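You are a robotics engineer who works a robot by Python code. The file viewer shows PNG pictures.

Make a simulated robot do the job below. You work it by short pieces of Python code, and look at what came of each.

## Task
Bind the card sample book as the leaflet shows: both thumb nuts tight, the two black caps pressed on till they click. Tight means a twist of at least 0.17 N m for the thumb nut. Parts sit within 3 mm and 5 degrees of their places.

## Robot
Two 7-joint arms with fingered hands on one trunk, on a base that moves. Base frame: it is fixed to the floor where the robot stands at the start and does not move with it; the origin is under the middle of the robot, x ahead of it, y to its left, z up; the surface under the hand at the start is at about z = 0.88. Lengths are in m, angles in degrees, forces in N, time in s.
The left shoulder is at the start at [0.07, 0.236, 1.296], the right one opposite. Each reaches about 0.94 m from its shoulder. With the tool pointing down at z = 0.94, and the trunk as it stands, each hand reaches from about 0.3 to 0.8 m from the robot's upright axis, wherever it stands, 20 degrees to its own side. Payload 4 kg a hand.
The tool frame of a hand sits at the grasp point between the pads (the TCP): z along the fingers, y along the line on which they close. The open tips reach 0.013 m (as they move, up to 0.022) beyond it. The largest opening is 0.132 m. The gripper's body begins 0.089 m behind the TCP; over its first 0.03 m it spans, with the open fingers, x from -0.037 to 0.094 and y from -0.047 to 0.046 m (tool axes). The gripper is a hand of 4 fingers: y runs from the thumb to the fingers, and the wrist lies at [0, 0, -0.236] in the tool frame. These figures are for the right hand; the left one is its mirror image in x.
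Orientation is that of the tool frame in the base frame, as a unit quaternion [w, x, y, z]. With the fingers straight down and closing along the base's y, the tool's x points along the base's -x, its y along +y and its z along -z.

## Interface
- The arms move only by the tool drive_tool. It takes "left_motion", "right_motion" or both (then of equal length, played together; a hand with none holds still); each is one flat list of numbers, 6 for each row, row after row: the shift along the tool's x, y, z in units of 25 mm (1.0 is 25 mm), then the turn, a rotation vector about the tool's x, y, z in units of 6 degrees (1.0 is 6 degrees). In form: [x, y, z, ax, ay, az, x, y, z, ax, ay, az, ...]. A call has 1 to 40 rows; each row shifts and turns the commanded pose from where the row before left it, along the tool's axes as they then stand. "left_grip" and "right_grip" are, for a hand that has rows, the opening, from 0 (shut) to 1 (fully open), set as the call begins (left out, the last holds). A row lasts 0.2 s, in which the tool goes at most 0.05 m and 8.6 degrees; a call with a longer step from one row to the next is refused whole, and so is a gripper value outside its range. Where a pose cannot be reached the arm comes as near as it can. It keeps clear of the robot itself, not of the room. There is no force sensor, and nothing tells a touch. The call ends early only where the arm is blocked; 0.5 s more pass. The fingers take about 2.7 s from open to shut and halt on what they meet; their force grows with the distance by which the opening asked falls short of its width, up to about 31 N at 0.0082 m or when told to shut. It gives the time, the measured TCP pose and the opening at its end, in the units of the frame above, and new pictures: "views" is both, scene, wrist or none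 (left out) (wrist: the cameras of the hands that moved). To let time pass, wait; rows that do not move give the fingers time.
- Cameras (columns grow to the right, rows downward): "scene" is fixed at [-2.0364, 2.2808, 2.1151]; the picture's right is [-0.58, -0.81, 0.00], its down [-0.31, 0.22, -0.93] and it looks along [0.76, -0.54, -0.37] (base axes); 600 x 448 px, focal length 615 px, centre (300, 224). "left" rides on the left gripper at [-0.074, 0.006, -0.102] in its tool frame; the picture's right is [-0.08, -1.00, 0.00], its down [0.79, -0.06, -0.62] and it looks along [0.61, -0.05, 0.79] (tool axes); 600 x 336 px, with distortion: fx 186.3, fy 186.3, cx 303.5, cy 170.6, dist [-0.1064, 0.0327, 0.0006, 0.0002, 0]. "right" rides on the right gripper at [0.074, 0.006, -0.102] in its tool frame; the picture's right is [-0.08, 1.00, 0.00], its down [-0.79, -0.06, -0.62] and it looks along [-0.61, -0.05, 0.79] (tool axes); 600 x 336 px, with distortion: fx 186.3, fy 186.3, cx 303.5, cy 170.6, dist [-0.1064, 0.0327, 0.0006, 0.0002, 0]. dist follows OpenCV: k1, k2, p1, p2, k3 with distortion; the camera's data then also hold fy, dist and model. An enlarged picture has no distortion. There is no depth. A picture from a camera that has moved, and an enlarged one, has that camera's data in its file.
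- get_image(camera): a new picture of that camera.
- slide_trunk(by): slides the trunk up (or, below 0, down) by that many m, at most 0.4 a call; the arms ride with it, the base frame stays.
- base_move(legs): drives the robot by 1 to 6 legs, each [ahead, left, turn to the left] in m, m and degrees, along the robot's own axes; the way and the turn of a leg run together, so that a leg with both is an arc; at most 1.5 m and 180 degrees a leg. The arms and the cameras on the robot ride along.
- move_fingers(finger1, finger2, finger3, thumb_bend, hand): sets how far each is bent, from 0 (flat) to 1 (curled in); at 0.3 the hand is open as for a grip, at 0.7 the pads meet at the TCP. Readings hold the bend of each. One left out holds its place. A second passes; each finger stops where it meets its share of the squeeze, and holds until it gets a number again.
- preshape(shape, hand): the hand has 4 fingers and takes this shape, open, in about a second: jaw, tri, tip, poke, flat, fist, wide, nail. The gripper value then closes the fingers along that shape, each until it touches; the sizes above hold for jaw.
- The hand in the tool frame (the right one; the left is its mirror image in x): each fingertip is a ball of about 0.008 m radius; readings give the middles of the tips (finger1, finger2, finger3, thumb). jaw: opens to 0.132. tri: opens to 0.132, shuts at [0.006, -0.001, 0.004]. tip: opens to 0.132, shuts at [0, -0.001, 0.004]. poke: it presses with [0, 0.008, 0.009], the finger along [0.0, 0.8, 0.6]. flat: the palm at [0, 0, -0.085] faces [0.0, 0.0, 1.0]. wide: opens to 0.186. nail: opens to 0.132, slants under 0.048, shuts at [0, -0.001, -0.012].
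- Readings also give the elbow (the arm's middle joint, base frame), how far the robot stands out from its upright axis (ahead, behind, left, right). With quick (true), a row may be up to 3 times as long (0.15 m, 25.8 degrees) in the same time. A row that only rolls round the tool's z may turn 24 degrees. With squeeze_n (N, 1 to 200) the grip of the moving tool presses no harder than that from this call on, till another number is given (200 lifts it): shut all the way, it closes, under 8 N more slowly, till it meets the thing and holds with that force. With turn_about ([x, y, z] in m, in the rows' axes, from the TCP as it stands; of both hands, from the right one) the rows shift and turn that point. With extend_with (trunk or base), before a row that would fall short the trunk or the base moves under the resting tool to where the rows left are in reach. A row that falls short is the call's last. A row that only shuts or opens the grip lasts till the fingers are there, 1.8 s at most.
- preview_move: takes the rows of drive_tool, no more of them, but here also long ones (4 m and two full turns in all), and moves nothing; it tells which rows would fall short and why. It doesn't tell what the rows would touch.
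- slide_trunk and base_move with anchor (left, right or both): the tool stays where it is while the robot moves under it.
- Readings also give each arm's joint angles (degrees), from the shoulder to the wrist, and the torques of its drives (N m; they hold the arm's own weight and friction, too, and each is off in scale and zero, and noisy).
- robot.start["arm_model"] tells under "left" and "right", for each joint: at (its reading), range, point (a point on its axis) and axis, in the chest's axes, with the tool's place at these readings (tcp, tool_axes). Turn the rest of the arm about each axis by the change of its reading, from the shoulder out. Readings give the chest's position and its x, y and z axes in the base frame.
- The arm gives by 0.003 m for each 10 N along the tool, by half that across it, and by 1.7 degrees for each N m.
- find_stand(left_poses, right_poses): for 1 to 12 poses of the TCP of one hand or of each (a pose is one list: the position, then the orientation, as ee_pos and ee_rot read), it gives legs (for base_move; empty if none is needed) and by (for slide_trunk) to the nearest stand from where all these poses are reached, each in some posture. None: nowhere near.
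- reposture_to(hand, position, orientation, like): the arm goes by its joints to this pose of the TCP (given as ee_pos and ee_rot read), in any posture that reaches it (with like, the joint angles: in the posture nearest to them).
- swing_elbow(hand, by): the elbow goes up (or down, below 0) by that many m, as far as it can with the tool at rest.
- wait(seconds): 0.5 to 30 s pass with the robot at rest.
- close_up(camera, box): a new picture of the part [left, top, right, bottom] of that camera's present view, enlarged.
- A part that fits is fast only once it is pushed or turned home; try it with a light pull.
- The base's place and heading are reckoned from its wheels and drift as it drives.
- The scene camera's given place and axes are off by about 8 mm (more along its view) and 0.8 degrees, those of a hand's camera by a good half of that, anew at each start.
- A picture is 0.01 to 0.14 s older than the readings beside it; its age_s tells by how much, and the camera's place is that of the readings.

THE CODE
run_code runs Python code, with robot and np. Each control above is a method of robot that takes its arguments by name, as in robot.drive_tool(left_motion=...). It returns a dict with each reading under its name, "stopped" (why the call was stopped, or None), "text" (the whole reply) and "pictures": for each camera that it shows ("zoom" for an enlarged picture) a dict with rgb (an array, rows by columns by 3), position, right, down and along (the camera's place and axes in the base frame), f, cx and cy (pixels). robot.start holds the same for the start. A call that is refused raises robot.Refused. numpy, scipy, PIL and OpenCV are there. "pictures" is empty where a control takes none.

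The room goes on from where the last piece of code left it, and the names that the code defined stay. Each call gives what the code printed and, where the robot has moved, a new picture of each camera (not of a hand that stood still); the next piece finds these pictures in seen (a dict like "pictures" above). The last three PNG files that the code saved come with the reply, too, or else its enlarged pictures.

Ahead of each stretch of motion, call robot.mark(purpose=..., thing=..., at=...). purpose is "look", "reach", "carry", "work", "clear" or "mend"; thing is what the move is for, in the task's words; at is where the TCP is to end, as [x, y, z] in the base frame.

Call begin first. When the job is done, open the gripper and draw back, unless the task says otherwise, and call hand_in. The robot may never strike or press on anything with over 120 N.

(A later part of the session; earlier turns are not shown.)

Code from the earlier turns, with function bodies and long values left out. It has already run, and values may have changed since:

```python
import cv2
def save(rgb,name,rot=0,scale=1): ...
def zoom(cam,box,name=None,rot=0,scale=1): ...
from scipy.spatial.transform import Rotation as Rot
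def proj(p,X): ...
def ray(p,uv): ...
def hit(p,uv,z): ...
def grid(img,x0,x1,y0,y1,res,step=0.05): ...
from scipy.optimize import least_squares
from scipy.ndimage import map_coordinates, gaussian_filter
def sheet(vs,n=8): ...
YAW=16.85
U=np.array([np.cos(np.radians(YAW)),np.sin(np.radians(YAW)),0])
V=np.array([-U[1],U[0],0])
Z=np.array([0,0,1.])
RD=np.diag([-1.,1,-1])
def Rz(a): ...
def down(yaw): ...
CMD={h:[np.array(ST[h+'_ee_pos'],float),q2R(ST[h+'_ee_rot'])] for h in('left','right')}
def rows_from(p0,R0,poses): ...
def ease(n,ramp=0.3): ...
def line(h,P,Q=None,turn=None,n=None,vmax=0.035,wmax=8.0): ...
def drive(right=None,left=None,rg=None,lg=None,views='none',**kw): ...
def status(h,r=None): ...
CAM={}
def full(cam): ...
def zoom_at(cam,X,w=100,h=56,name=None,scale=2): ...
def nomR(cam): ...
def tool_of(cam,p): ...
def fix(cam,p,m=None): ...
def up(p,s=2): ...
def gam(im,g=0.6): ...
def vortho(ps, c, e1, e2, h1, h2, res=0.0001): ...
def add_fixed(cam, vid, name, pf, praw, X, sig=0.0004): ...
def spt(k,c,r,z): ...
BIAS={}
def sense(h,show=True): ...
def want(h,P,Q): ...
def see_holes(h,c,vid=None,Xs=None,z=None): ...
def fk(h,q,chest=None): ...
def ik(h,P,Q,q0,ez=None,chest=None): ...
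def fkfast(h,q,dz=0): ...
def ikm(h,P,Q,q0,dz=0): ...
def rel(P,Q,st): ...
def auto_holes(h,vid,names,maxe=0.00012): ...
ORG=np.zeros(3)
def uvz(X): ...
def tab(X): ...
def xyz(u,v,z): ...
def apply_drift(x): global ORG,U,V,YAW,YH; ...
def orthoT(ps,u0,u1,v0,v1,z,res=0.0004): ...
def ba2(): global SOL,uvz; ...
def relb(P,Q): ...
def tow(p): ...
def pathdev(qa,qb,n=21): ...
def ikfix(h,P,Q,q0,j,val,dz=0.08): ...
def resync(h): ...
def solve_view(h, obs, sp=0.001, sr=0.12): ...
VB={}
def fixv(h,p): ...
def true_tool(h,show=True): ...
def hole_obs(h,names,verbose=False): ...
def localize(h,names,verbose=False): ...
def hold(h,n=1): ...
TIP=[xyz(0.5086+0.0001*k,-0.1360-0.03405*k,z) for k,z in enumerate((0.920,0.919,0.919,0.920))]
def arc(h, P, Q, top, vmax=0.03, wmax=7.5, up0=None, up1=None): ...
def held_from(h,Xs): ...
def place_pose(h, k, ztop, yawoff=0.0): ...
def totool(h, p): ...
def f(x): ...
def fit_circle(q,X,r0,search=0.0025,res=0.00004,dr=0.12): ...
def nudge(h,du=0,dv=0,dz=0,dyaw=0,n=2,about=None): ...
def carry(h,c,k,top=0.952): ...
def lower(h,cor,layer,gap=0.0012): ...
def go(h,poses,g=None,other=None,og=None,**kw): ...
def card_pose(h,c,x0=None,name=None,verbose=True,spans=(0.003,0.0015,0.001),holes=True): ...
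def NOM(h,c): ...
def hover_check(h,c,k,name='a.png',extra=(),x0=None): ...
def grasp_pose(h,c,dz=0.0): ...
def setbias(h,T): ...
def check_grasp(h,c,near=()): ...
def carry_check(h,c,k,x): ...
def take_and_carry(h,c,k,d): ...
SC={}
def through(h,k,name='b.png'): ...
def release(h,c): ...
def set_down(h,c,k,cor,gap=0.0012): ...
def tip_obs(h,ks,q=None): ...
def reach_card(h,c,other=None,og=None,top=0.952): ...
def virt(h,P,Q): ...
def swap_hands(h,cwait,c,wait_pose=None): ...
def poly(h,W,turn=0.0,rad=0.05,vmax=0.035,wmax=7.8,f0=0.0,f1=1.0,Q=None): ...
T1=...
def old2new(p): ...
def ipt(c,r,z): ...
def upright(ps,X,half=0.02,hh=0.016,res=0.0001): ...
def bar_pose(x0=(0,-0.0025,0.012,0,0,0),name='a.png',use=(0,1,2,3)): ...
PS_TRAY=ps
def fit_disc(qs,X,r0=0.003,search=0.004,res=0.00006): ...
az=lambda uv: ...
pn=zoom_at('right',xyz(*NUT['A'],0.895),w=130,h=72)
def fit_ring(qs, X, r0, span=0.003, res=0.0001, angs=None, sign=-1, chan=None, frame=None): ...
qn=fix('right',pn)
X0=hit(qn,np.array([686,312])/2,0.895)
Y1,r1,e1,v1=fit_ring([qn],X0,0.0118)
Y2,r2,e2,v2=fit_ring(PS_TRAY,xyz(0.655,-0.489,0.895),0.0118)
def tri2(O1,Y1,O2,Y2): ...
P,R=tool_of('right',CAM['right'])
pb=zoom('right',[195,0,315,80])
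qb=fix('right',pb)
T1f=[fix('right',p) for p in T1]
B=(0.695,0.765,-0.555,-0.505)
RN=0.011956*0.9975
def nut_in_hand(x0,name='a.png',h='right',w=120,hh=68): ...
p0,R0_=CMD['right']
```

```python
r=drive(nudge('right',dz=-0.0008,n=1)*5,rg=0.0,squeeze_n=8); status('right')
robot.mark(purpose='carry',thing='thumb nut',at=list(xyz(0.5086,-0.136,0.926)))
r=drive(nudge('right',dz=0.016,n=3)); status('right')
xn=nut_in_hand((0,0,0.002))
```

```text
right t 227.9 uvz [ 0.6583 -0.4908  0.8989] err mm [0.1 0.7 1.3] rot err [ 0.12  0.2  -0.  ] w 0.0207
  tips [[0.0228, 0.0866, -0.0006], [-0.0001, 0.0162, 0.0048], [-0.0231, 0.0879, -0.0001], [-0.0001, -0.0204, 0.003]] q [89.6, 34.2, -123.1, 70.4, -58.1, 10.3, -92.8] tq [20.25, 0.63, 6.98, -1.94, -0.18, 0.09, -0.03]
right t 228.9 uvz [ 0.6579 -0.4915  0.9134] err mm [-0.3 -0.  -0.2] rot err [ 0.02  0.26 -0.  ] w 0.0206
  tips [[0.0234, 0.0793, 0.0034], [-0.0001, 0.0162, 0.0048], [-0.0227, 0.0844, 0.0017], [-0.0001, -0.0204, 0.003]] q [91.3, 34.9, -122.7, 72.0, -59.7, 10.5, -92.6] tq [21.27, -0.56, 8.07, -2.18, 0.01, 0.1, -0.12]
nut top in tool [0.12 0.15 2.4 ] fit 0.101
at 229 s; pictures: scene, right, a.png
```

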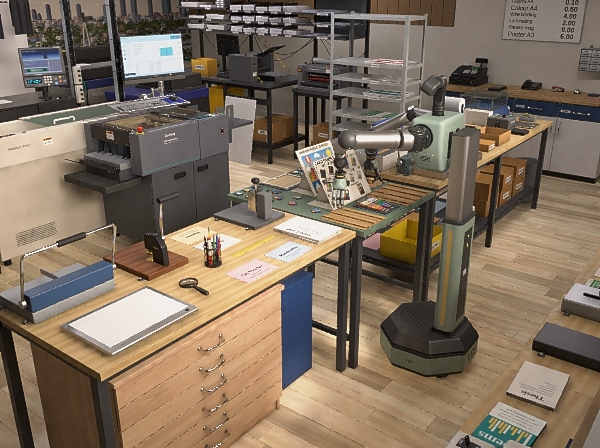

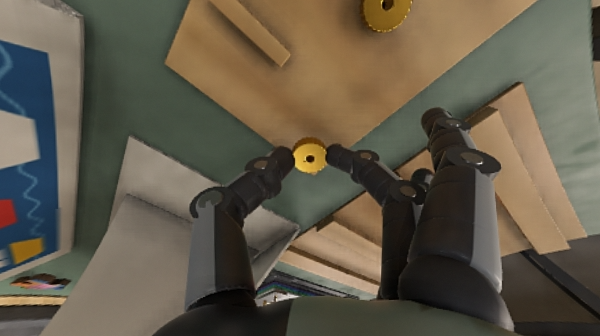

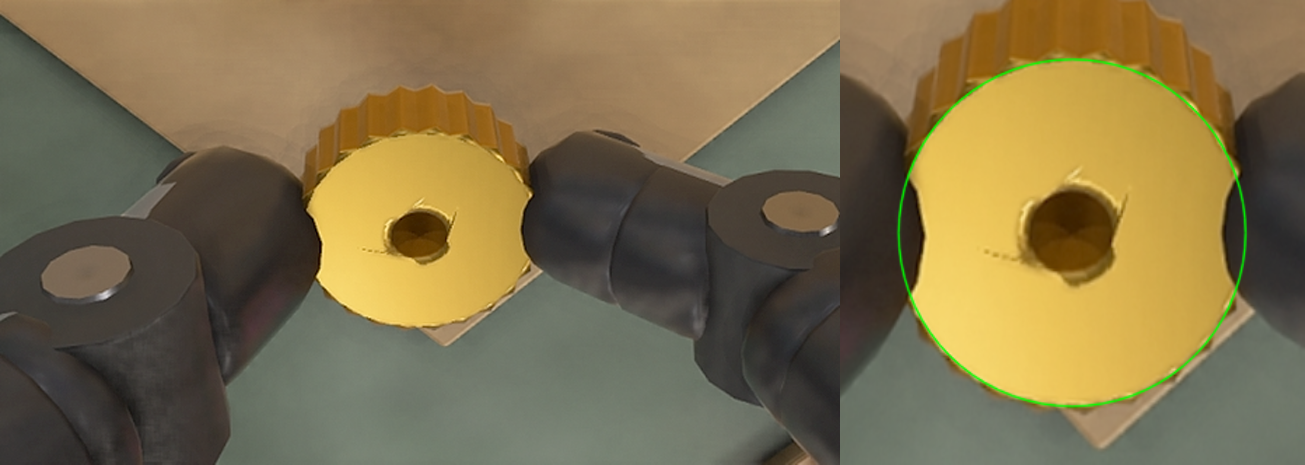

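```python
BIAS['right']=(-0.0004*U+0.0010*V+0.0012*Z,Rot.from_rotvec(np.radians(0.05*U+0.1*V)).as_matrix())
def to_post(k,yaw,xin,ztop):
    Q=down(YAW+yaw); M=TIP[k].copy(); M[2]=ztop; Pc,Qc=want('right',M-Q@xin,Q); p0=CMD['right'][0]
    turn=(yaw-(np.degrees(Rot.from_matrix(CMD['right'][1]@RD.T).as_euler('zyx')[0])-YAW)+180)%360-180
    return poly('right',[np.array([p0[0],p0[1],0.958]),xyz(0.503,min(-0.52,tab(p0)[1]+0.03),0.958),np.array([Pc[0],Pc[1],0.958]),Pc],rad=[0.03,0.08,0.02],vmax=0.038,Q=Qc,turn=turn,f0=0.1,f1=0.85)
r=drive(to_post(0,155,xn,0.9330)); status('right')
xn=nut_in_hand(xn)
obs,vs=tip_obs('right',[1,2]); o2,v2=tip_obs('right',[3]); save(sheet(vs+v2,4),'b.png')
VB['right'],e=solve_view('right',obs+o2); P,R=true_tool('right'); print(e,'nut top - tip',(uvz(P+R@xn-TIP[0])*1000).round(2))
p=zoom('left',[440,175,520,235],'c.png',0,2)
```

```text
right t 233.6 uvz [ 0.5121 -0.1365  0.9346] err mm [0.7 0.2 0.4] rot err [-0.06  0.14  0.01] w 0.0206
  tips [[0.0234, 0.0793, 0.0034], [-0.0001, 0.0162, 0.0048], [-0.0227, 0.0844, 0.0017], [-0.0001, -0.0204, 0.003]] q [89.4, 0.1, -113.0, 85.3, -67.1, 1.0, -66.3] tq [20.16, -0.4, 9.25, -1.1, 0.12, 0.1, -0.1]
nut top in tool [0.34 0.05 2.43] fit 0.072
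tip 1 [0.36 0.08] r 1.05 sc 0.7
tip 2 [0.46 0.06] r 1.05 sc 0.69
tip 3 [ 0.6  -0.02] r 1.51 sc 0.63
right true tcp [ 0.5081 -0.136   0.935 ] bias [-0.83  0.84  0.77] [-0.06  0.23 -0.21] tilt [ -0.14   0.11 -25.21] | view corr [-0.47 -0.16 -0.21] [-0.04  0.01 -0.12]
0.2616250281533221 nut top - tip [-0.19 -0.17 12.54]
at 234 s; pictures: scene, right, a.png, b.png, c.png
```

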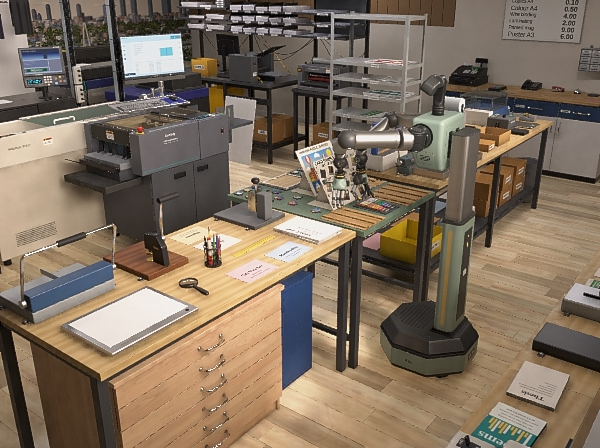

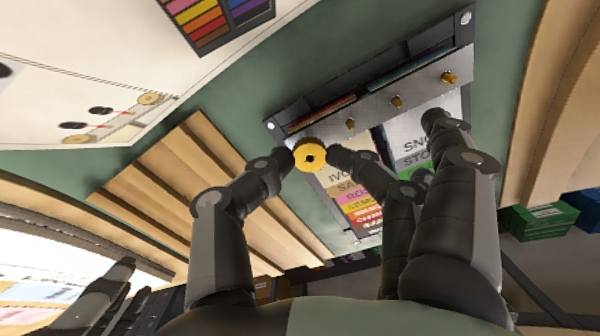

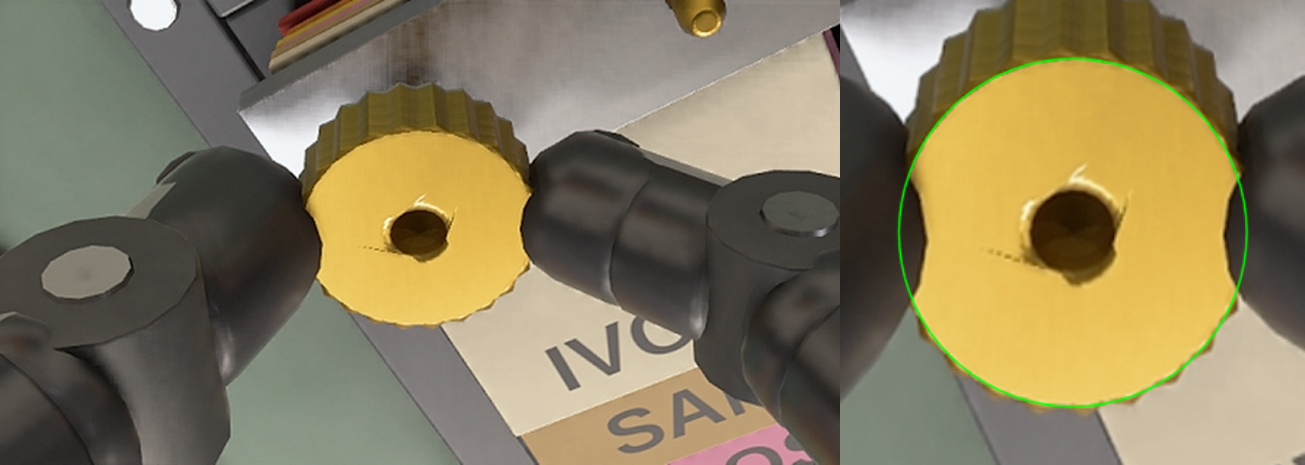

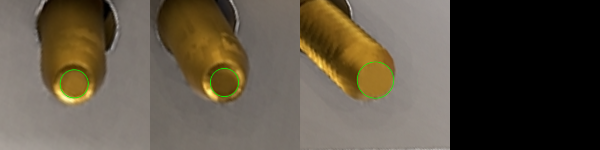

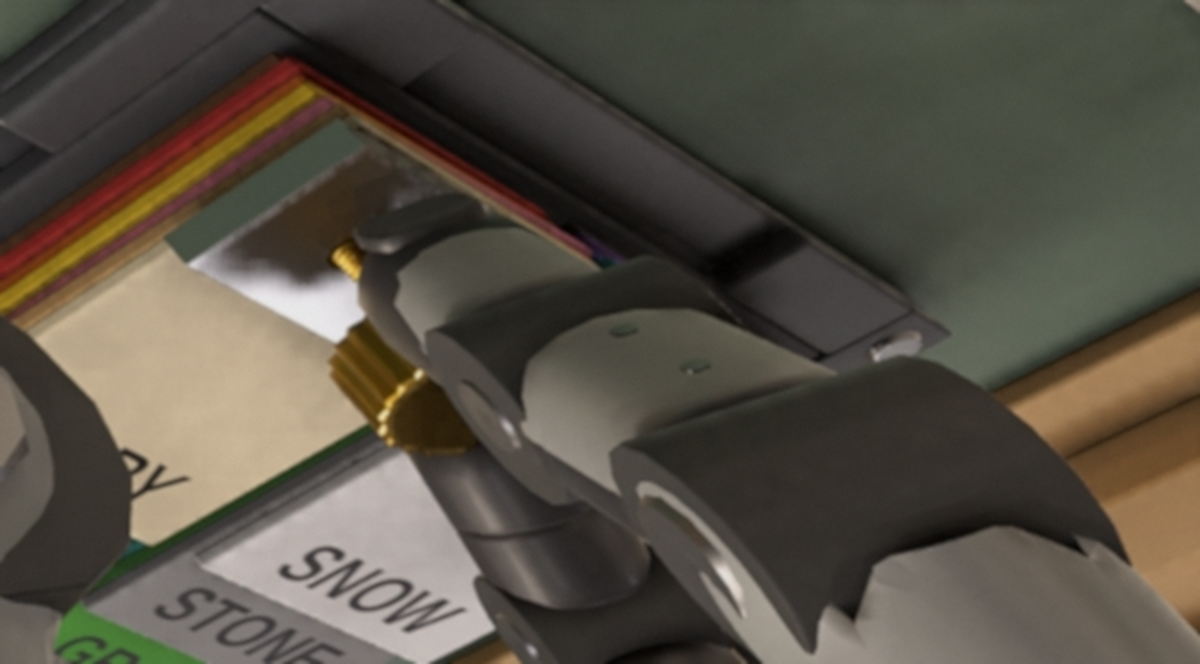

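```python
def nut_state(k,ks,name='a.png',x0=None,side=True):
    global xn
    xn=nut_in_hand(xn if x0 is None else x0,name)
    obs=[]
    for kk in ks:
        o,_=tip_obs('right',kk); obs+=[x for x,j in zip(o,kk) if SC[j]>0.35]
    if obs:
        VB['right'],e=solve_view('right',obs,sp=0.001,sr=0.1); P,R=true_tool('right'); print('rms',round(e,2),'nut top - tip',(uvz(P+R@xn-TIP[k])*1000).round(2))
    if side: zoom('left',[440,175,520,235],'c.png',0,1.5)
p0,R0_=CMD['right']
r=drive([(p0+0.0003*U+0.0001*V+z*Z,R0_) for z in(-0.0015,-0.0035,-0.005,-0.0062)]); status('right')
nut_state(0,[[1,2],[3]])
```

```text
right t 234.7 uvz [ 0.5127 -0.1365  0.9287] err mm [1.  0.2 0.7] rot err [-0.06  0.14  0.01] w 0.0207
  tips [[0.0234, 0.0793, 0.0034], [-0.0001, 0.0162, 0.0048], [-0.0227, 0.0844, 0.0017], [-0.0001, -0.0204, 0.003]] q [88.8, -0.3, -113.3, 84.5, -66.7, 0.8, -66.7] tq [19.43, -1.09, 9.18, -1.27, 0.5, -0.19, -0.07]
nut top in tool [1.1  0.25 1.13] fit 0.086
tip 1 [2.44 0.86] r 1.05 sc 0.66
tip 2 [2.46 0.86] r 1.05 sc 0.63
tip 3 [2.48 0.72] r 1.51 sc 0.64
right true tcp [ 0.5082 -0.1353  0.9292] bias [-1.1   1.36  1.16] [-0.17  0.2  -0.17] tilt [ -0.24   0.04 -25.17] | view corr [-2.51 -0.89 -0.21] [-0.    0.02 -0.02]
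rms 0.28 nut top - tip [ 0.45 -0.04  8.02]
at 235 s; pictures: scene, right, a.png, c.png
```

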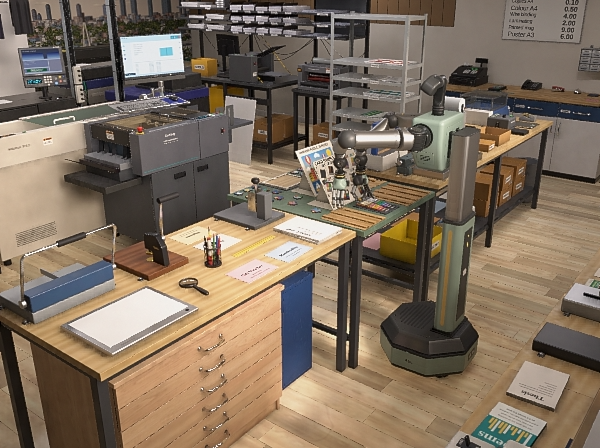

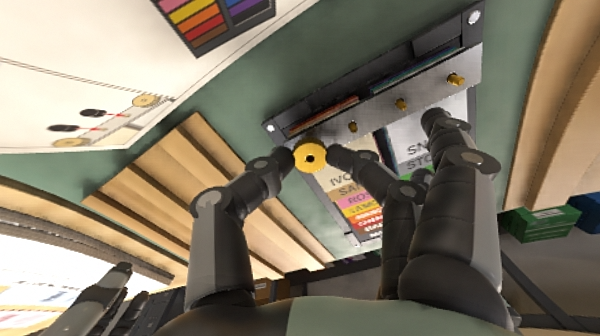

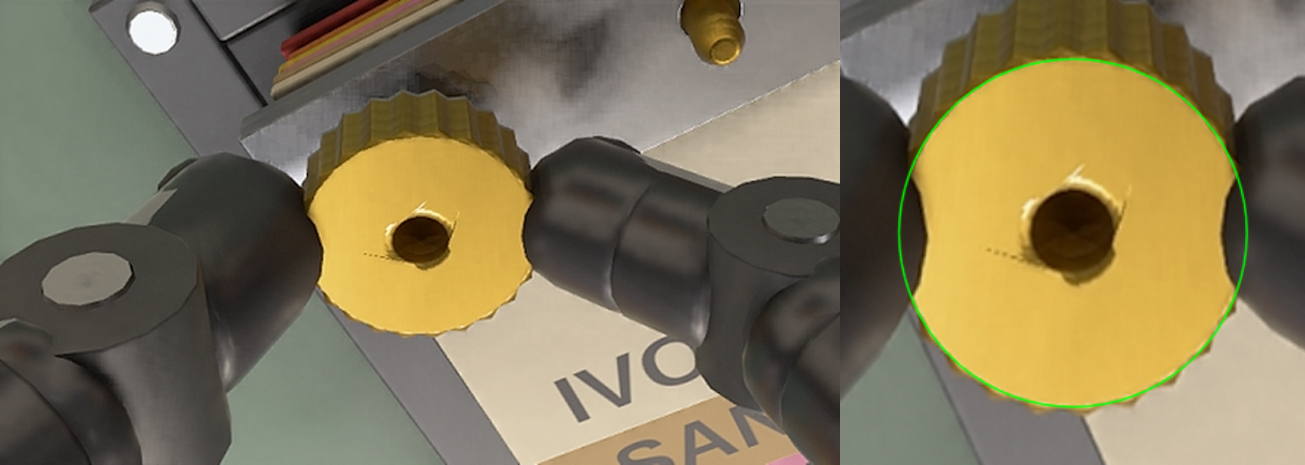

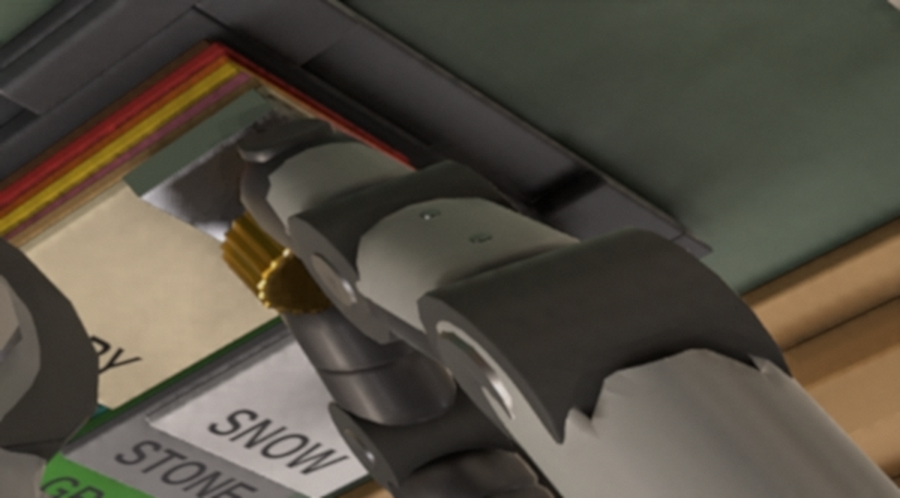

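```python
full('left'); LFIX={}
def side_view(k,zc=0.919,half=0.03,hh=0.018,res=0.00008):
    c0=TIP[k].copy(); c0[2]=zc; pz=zoom_at('left',c0,w=70,h=50); q=fix('left',pz)
    if 'pose' not in LFIX: LFIX['pose']={a:np.array(q[a]) for a in('position','right','down','along')}
    q.update(LFIX['pose'])   # the left hand stands still: keep one pose for all its pictures
    d=c0-q['position']; d[2]=0; d/=np.linalg.norm(d); im=gam(vortho([q],c0,np.cross(d,Z),Z,half,hh,res),0.7).copy(); n=im.shape[0]
    for j in range(-17,18):
        y=int(n/2-j*0.001/res); cv2.line(im,(0,y),(25 if (j+round(zc*1000))%5==0 else 10,y),(0,255,255),1)
        if (j+round(zc*1000))%5==0: cv2.putText(im,'%d'%(j+round(zc*1000)),(28,y+4),0,0.4,(0,255,255),1)
    return im
s0=side_view(0)
r=drive(nudge('right',dz=-0.003,n=3)); status('right')
s1=side_view(0); save(np.hstack([s0,s1]),'c.png')
nut_state(0,[[1,2],[3]],side=False)
```

```text
right t 235.7 uvz [ 0.513  -0.138   0.9261] err mm [ 1.4 -1.4  1.1] rot err [0.05 0.1  0.01] w 0.0207
  tips [[0.0234, 0.0793, 0.0034], [-0.0001, 0.0162, 0.0048], [-0.0227, 0.0844, 0.0017], [0.0006, -0.0186, 0.0034]] q [88.6, -0.3, -113.5, 84.4, -66.5, 0.7, -66.8] tq [18.81, 0.1, 8.63, -1.56, 0.43, -0.29, -0.15]
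nut top in tool [-0.15  0.19  2.09] fit 0.062
tip 1 [2.08 3.18] r 1.18 sc 0.57
tip 2 [1.98 3.3 ] r 1.05 sc 0.65
tip 3 [2.04 3.22] r 1.51 sc 0.65
right true tcp [ 0.5079 -0.1355  0.9271] bias [-1.35  1.23  2.14] [-0.07  0.21 -0.09] tilt [ -0.14   0.08 -25.09] | view corr [-1.94 -3.21  0.1 ] [0.01 0.02 0.01]
rms 0.51 nut top - tip [-0.91  0.4   5.06]
at 236 s; pictures: scene, c.png, a.png
```

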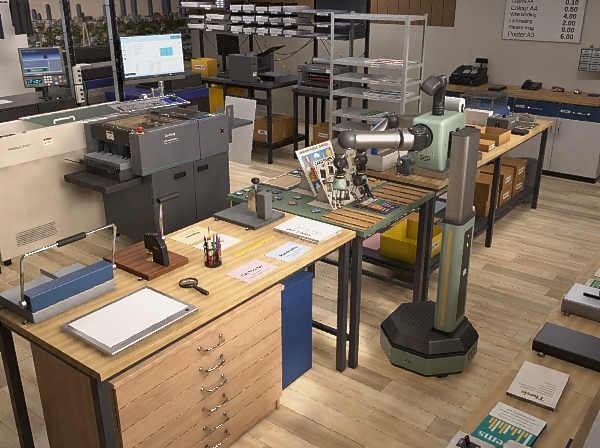

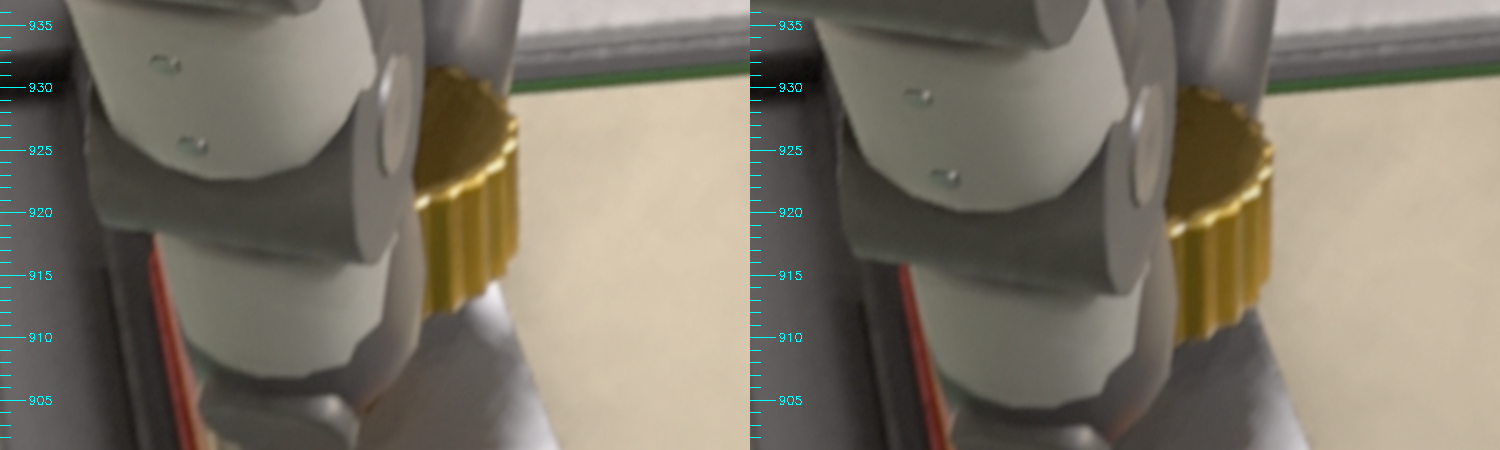

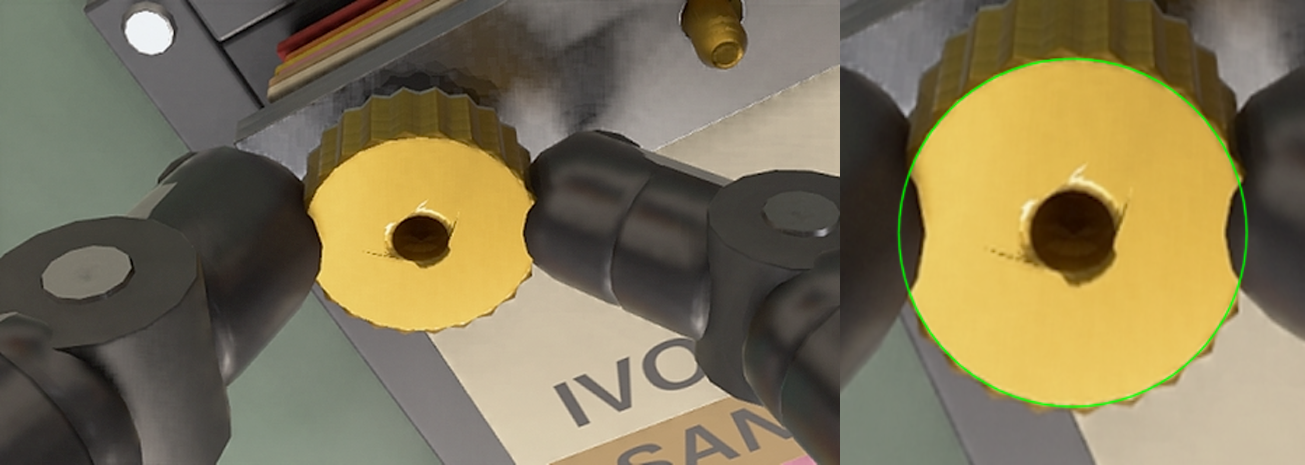

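```python
def roll(h,deg,step=22,start=None):
    p,R=start or CMD[h]; n=2
    while np.diff(np.r_[0,ease(n,0.2)]).max()*abs(deg)>step: n+=1
    return [(p.copy(),R@Rz(deg*s)) for s in ease(n,0.2)]
_rows_from=rows_from
def rows_from(p0,R0,poses): return [0.0 if abs(x)<1e-9 else x for x in _rows_from(p0,R0,poses)]
robot.mark(purpose='work',thing='thumb nut',at=list(xyz(0.5086,-0.136,0.9215)))
a=nudge('right',du=0.0005,dv=-0.0004,n=1); pr=a+roll('right',180,start=a[-1]); print(len(pr))
r=drive(pr); status('right')
s2=side_view(0); save(np.hstack([s1,s2]),'c.png')
nut_state(0,[],side=False)
```

```text
12
right t 238.5 uvz [ 0.5136 -0.1362  0.9262] err mm [1.4 0.8 1.2] rot err [ 0.17  0.42 -0.1 ] w 0.0209
  tips [[0.0234, 0.0793, 0.0034], [-0.0001, 0.0162, 0.0048], [-0.0227, 0.0844, 0.0017], [-0.0001, -0.0202, 0.0033]] q [82.9, 1.7, -105.6, 82.3, -73.2, -4.8, 108.9] tq [19.48, 0.03, 8.81, 0.5, -0.1, -0.09, -0.03]
nut top in tool [ 3.02 -0.05 -1.57] fit 0.161
at 238 s; pictures: scene, right, c.png, a.png
```

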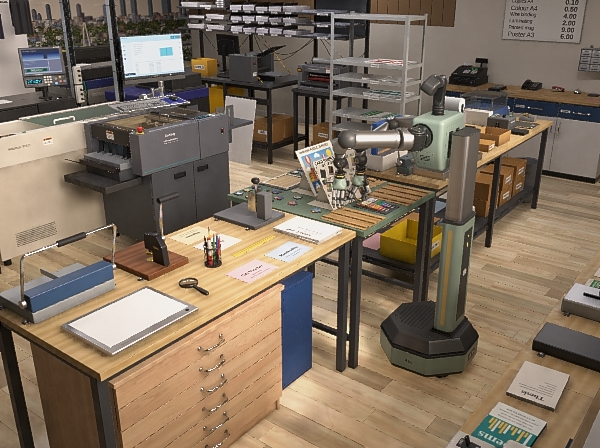

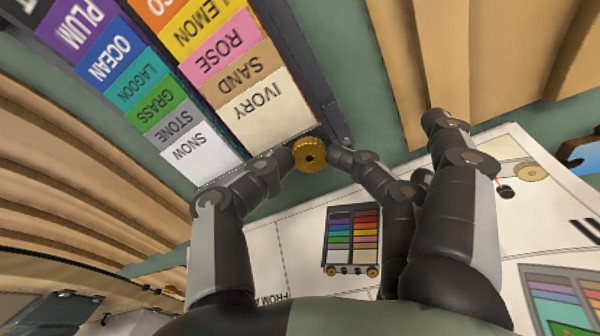

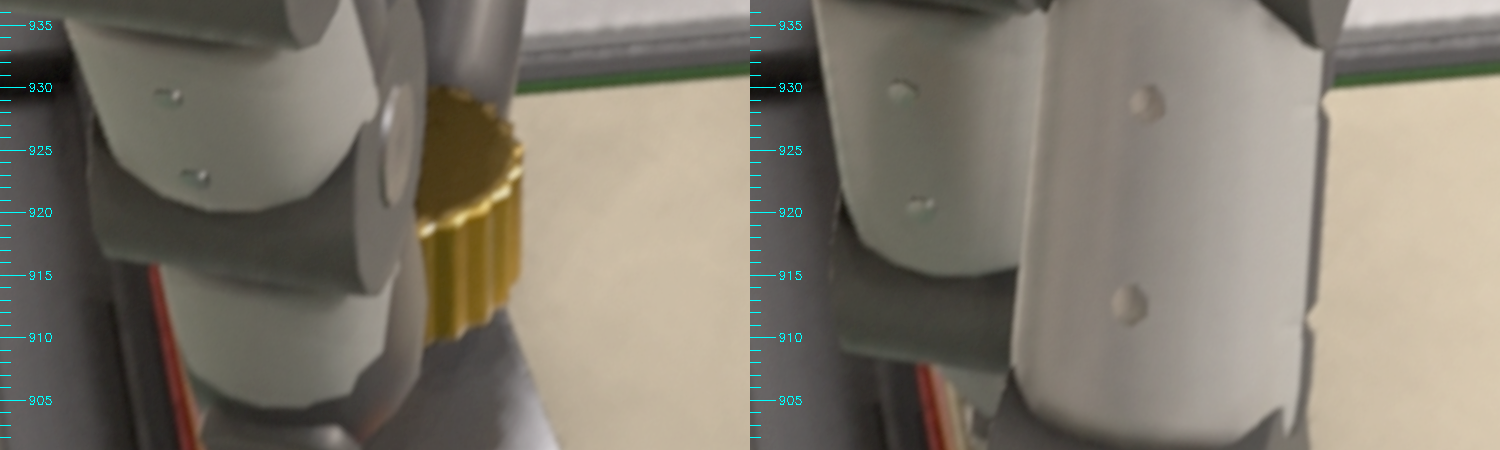

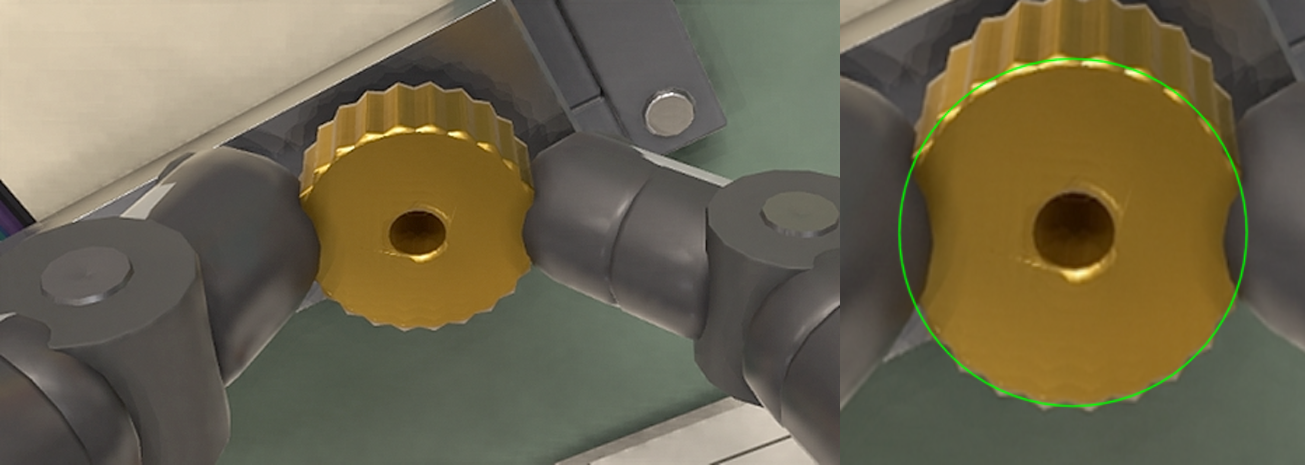

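```python
ps_=zoom('scene',[358,192,382,210],'b.png',0,2)
X=xyz(0.5301,-0.1101,0.8905); q=fix('right',zoom_at('right',X,w=60,h=36)); Y,r_,sc,vv=fit_disc([q],X); print(tab(Y),r_,sc); print(tab(tool_of('right',CAM['right'])[0]))
```

```text
[ 0.52906  -0.109004  0.8905  ] 0.003 0.801749109625085
[ 0.50956739 -0.13479126  0.92660288]
at 238 s; pictures: b.png
```

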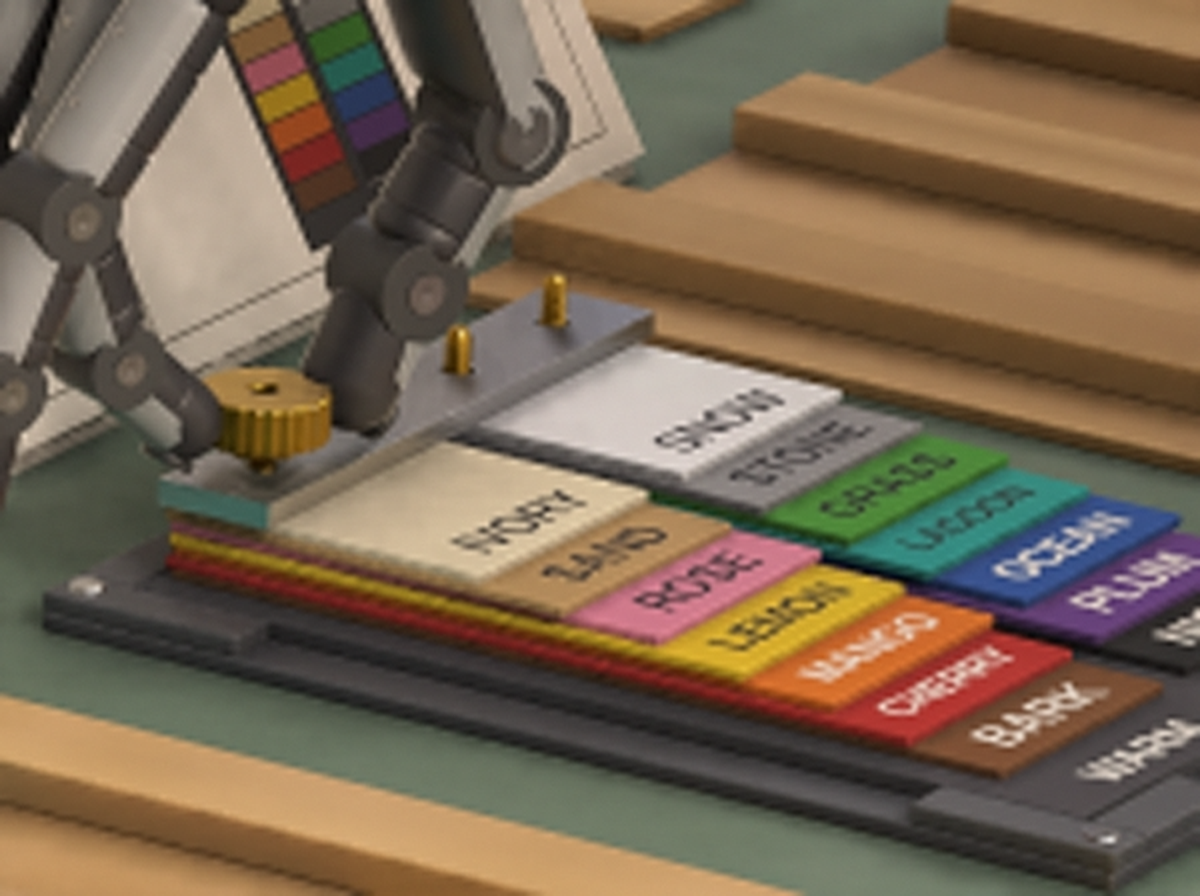

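```python
r=drive(hold('right',1),rg=0.032/0.132); print(r['right_gripper_width'])
ps2=zoom('scene',[358,192,382,210]); 
a=nudge('right',dz=0.006,n=1); pr=a+roll('right',-180,start=a[-1],step=23.5)
r=drive(pr); status('right')
s3=side_view(0); save(np.hstack([s1,s3]),'c.png')
save(np.hstack([up(ps_,2)[250:600,100:600],up(ps2,2)[250:600,100:600]]),'b.png')
nut_state(0,[[1,2],[3]],x0=(0,0,0.009),side=False)
```

```text
0.0327
right t 243.5 uvz [ 0.5131 -0.1375  0.9323] err mm [ 0.9 -0.5  1.3] rot err [-0.16  0.18  0.01] w 0.0325
  tips [[0.0226, 0.1022, -0.0131], [-0.0002, 0.0242, 0.005], [-0.0232, 0.1026, -0.0125], [0.0004, -0.0261, 0.0036]] q [99.0, -5.4, -127.5, 87.8, -52.0, 10.2, -58.4] tq [18.71, 1.29, 7.82, -2.23, 0.12, 0.05, -0.14]
nut top in tool [-1.56 -0.69  7.94] fit 0.051
tip 1 [2.04 1.32] r 1.18 sc 0.65
tip 2 [1.94 1.7 ] r 1.05 sc 0.8
tip 3 [2.   1.96] r 1.45 sc 0.63
right true tcp [ 0.5088 -0.137   0.9327] bias [-0.91  0.15  1.65] [-0.09  0.34  0.03] tilt [ -0.19   0.2  -24.97] | view corr [-1.33 -1.32  1.07] [0.   0.03 0.02]
rms 0.38 nut top - tip [-0.91  0.3   4.71]
at 244 s; pictures: scene, right, c.png, b.png, a.png
```

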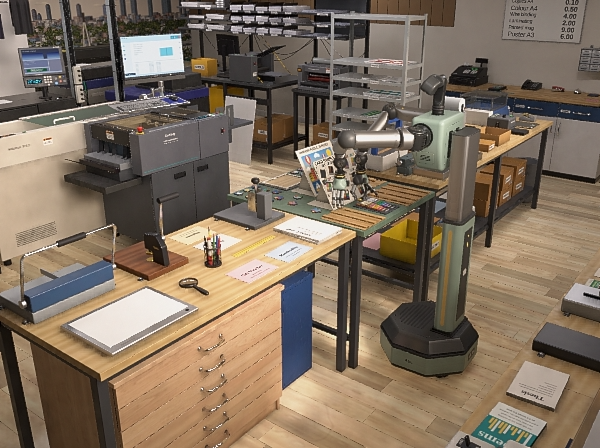

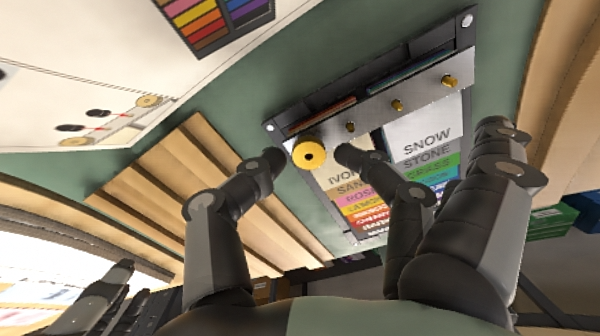

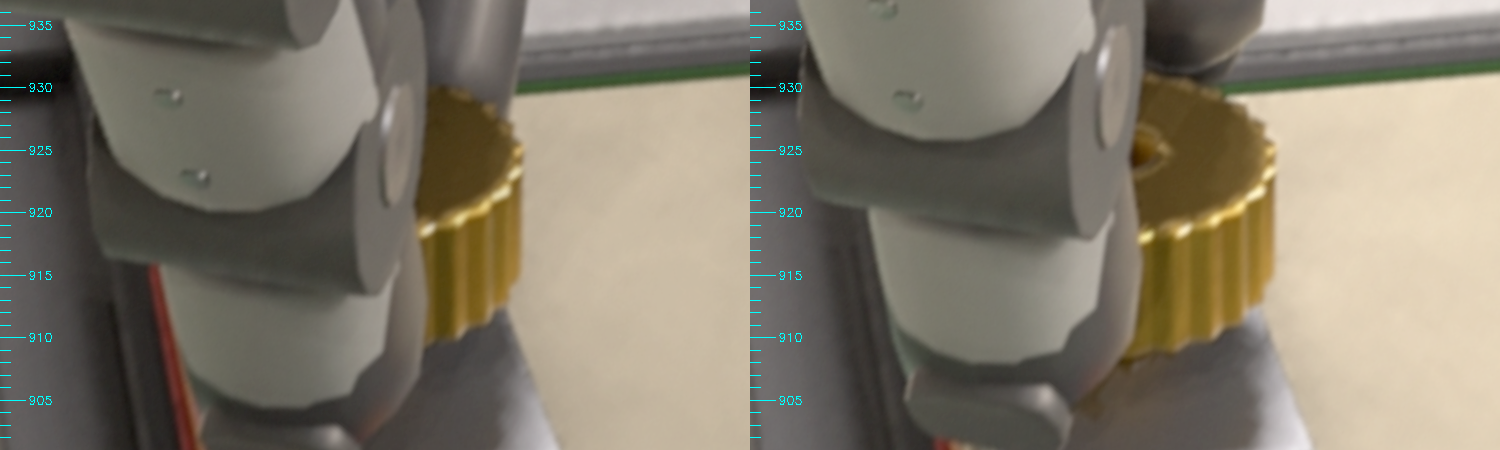

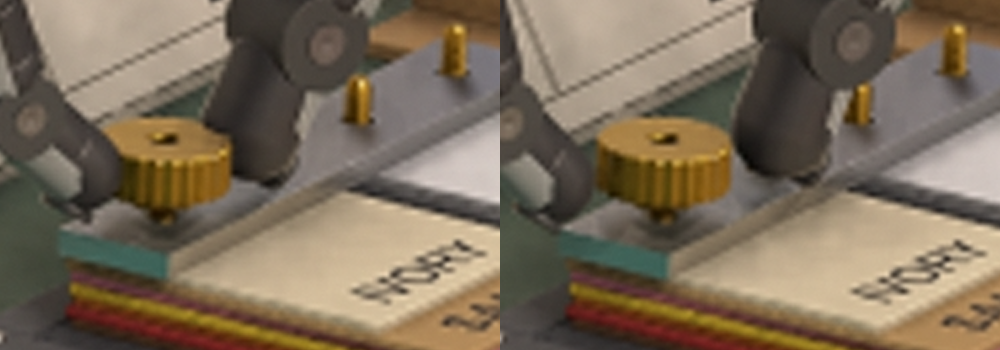

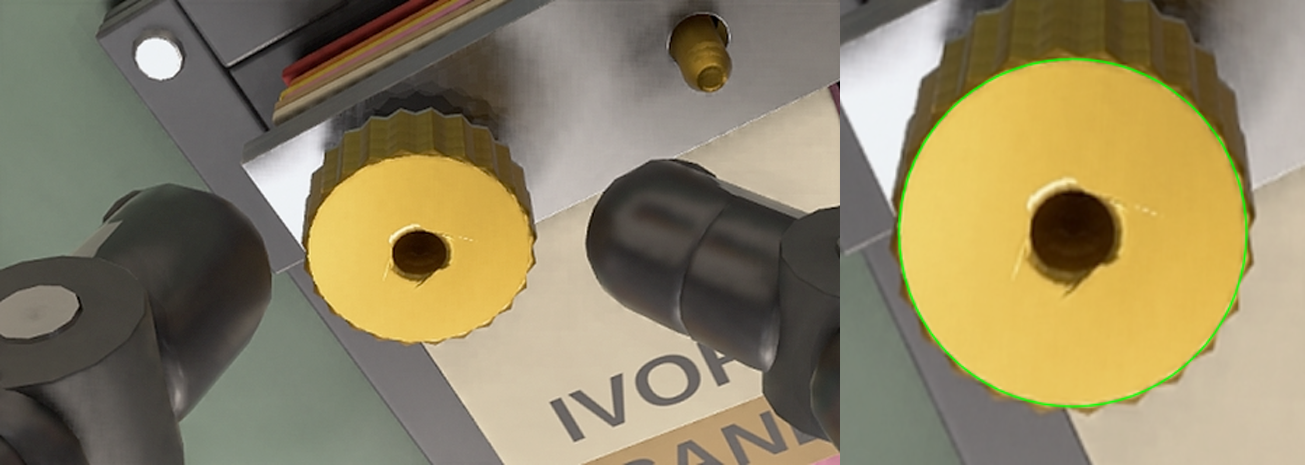

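```python
def stroke(k,down_mm,press,deg=180,sq=10,off=(0,0),feed=0.0,lift=0.006,back=True):
    a=nudge('right',du=off[0],dv=off[1],dz=-down_mm,n=2); drive(a)
    r=drive(hold('right',1),rg=0.0,squeeze_n=sq); w=r['right_gripper_width']; t0=r['right_joint torques']
    a=nudge('right',dz=-press,n=1); pr=a+roll('right',deg/2,start=a[-1],step=23.5)
    if feed:
        b=(pr[-1][0]-feed*Z,pr[-1][1]); pr=a+[(a[0][0],a[0][1]@Rz(deg/2*s)) for s in(0.1,0.32,0.55,0.78,1.0)]; pr=pr+[b]+[(b[0],b[1]@Rz(deg/2*s)) for s in(0.22,0.45,0.68,0.9,1.0)]
    else: pr=a+roll('right',deg,start=a[-1],step=23.5)
    r=drive(pr); print('w',w,r['right_gripper_width'],'tq',t0,r['right_joint torques'],'z err',round((r['right_ee_pos'][2]-CMD['right'][0][2])*1000,1),'q',r['right_joint angles'])
    full('right'); END['pic']=zoom('right',[250,122,370,190])
    if back:
        drive(hold('right',1),rg=0.032/0.132)
        a=nudge('right',dz=lift,n=1); drive(a+roll('right',-deg,start=a[-1],step=23.5))
END={}
stroke(0,0.0072,0.0012,feed=0.0005,off=(-0.0005,0.0003),lift=0.0075)
s4=side_view(0); save(np.hstack([s3,s4]),'c.png'); save(gam(up(END['pic'],1.4),0.8),'b.png')
nut_state(0,[[1,2],[3]],x0=(-0.0005,0,0.0075),side=False)
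```

```text
w 0.0209 0.0204 tq [18.97, 1.37, 7.76, -2.16, 0.17, -0.04, -0.14] [19.4, 1.07, 8.08, -0.38, 0.03, -0.19, -0.04] z err 1.5 q [84.1, 1.3, -108.0, 82.7, -71.2, -3.5, 109.7]
nut top in tool [-0.15  0.73  6.31] fit 0.05
tip 1 [ 2.06 -0.62] r 1.05 sc 0.47
tip 2 [ 2.04 -0.48] r 1.05 sc 0.8
tip 3 [ 2.   -0.56] r 1.51 sc 0.64
right true tcp [ 0.5084 -0.1351  0.9307] bias [-0.9   1.72  1.11] [-0.07  0.04  0.14] tilt [ -0.11  -0.09 -24.86] | view corr [-1.9   0.54  0.16] [0.03 0.02 0.01]
rms 0.39 nut top - tip [-0.68  0.3   4.4 ]
at 253 s; pictures: scene, c.png, b.png, a.png
```

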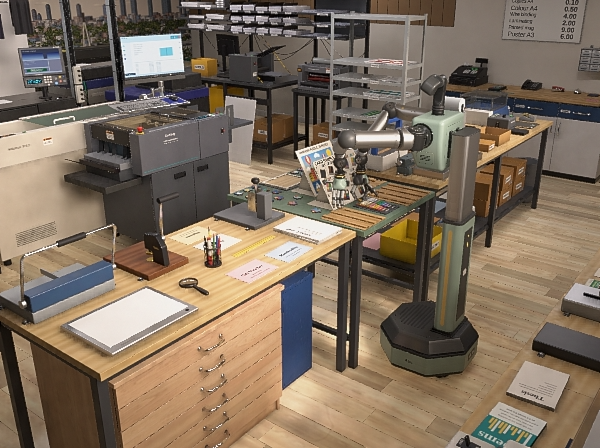

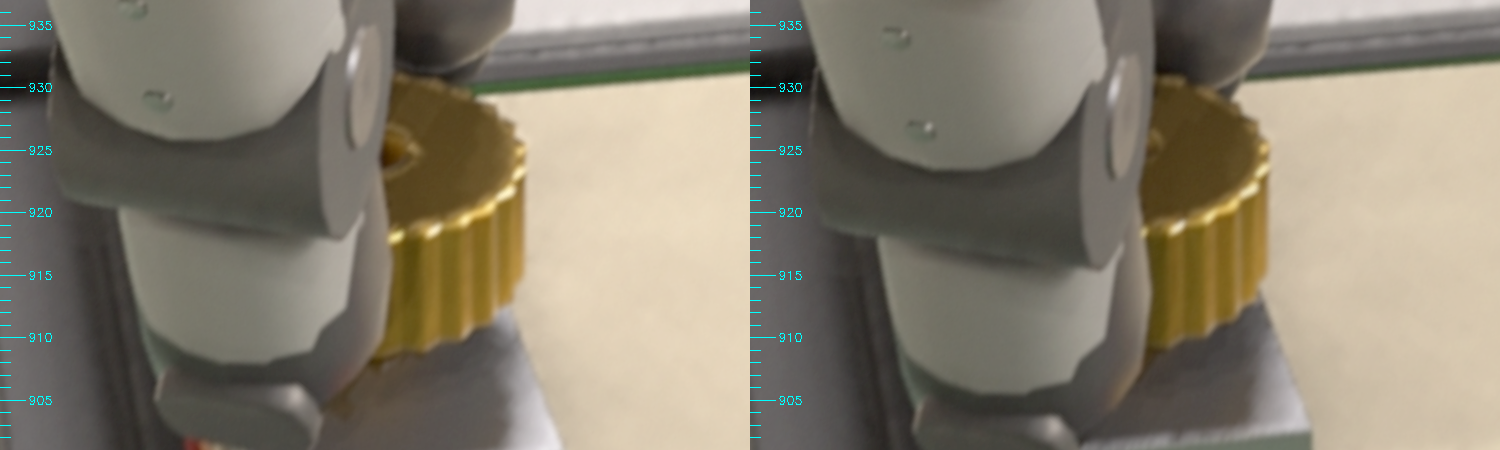

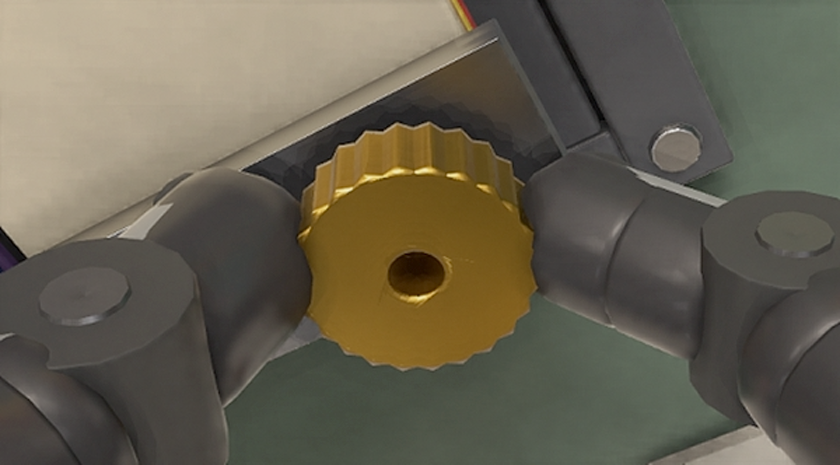

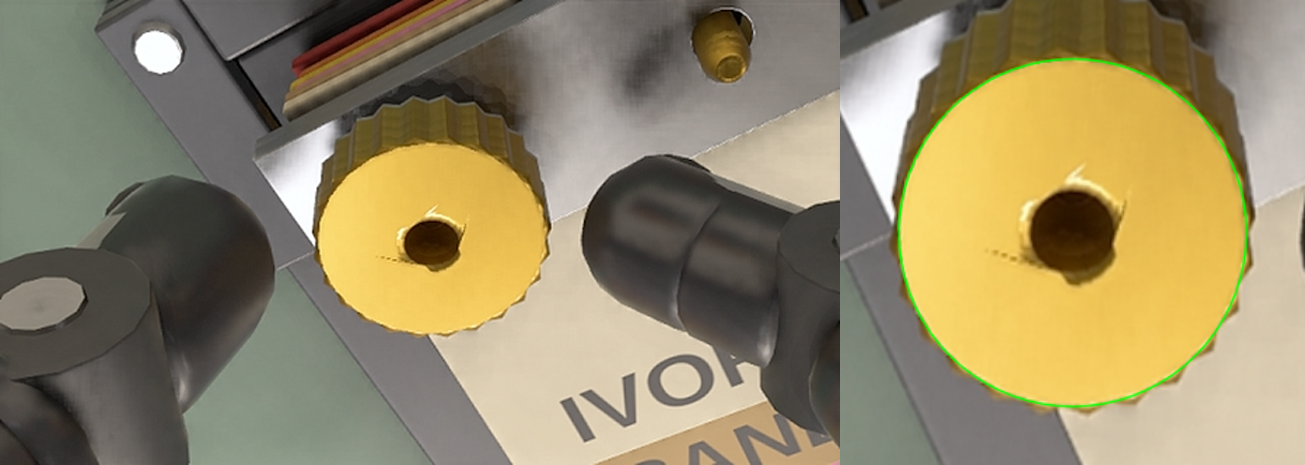

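```python
ps3=zoom('scene',[358,192,382,210])
a2,a3=up(ps2,2),up(ps3,2)
def reg(a,b,box):
    x0,y0,x1,y1=box; ch=lambda im:(im[...,0].astype(np.float32)-im[...,2].astype(np.float32))
    T=cv2.GaussianBlur(ch(a),(0,0),2)[y0:y1,x0:x1]; I=cv2.GaussianBlur(ch(b),(0,0),2)[y0-25:y1+25,x0-25:x1+25]
    S=cv2.matchTemplate(I,T,cv2.TM_CCOEFF_NORMED); k=np.unravel_index(S.argmax(),S.shape)
    f=lambda m,c,p_:0.5*(m-p_)/(m-2*c+p_)
    return round(k[1]-25+f(S[k[0],k[1]-1],S[k],S[k[0],k[1]+1]),2),round(k[0]-25+f(S[k[0]-1,k[1]],S[k],S[k[0]+1,k[1]]),2),round(float(S.max()),3)
print('nut',reg(a2,a3,(270,355,345,465)),'post3',reg(a2,a3,(535,265,575,320)))
save(np.hstack([a2[230:600,100:700],a3[230:600,100:700]]),'b.png')
zoom('left',[440,175,520,235],'c.png',0,2)
```

```text
nut (np.float64(3.86), np.float64(0.43), 0.997) post3 (np.float64(4.27), np.float64(-1.03), 0.972)
at 253 s; pictures: b.png, c.png
```

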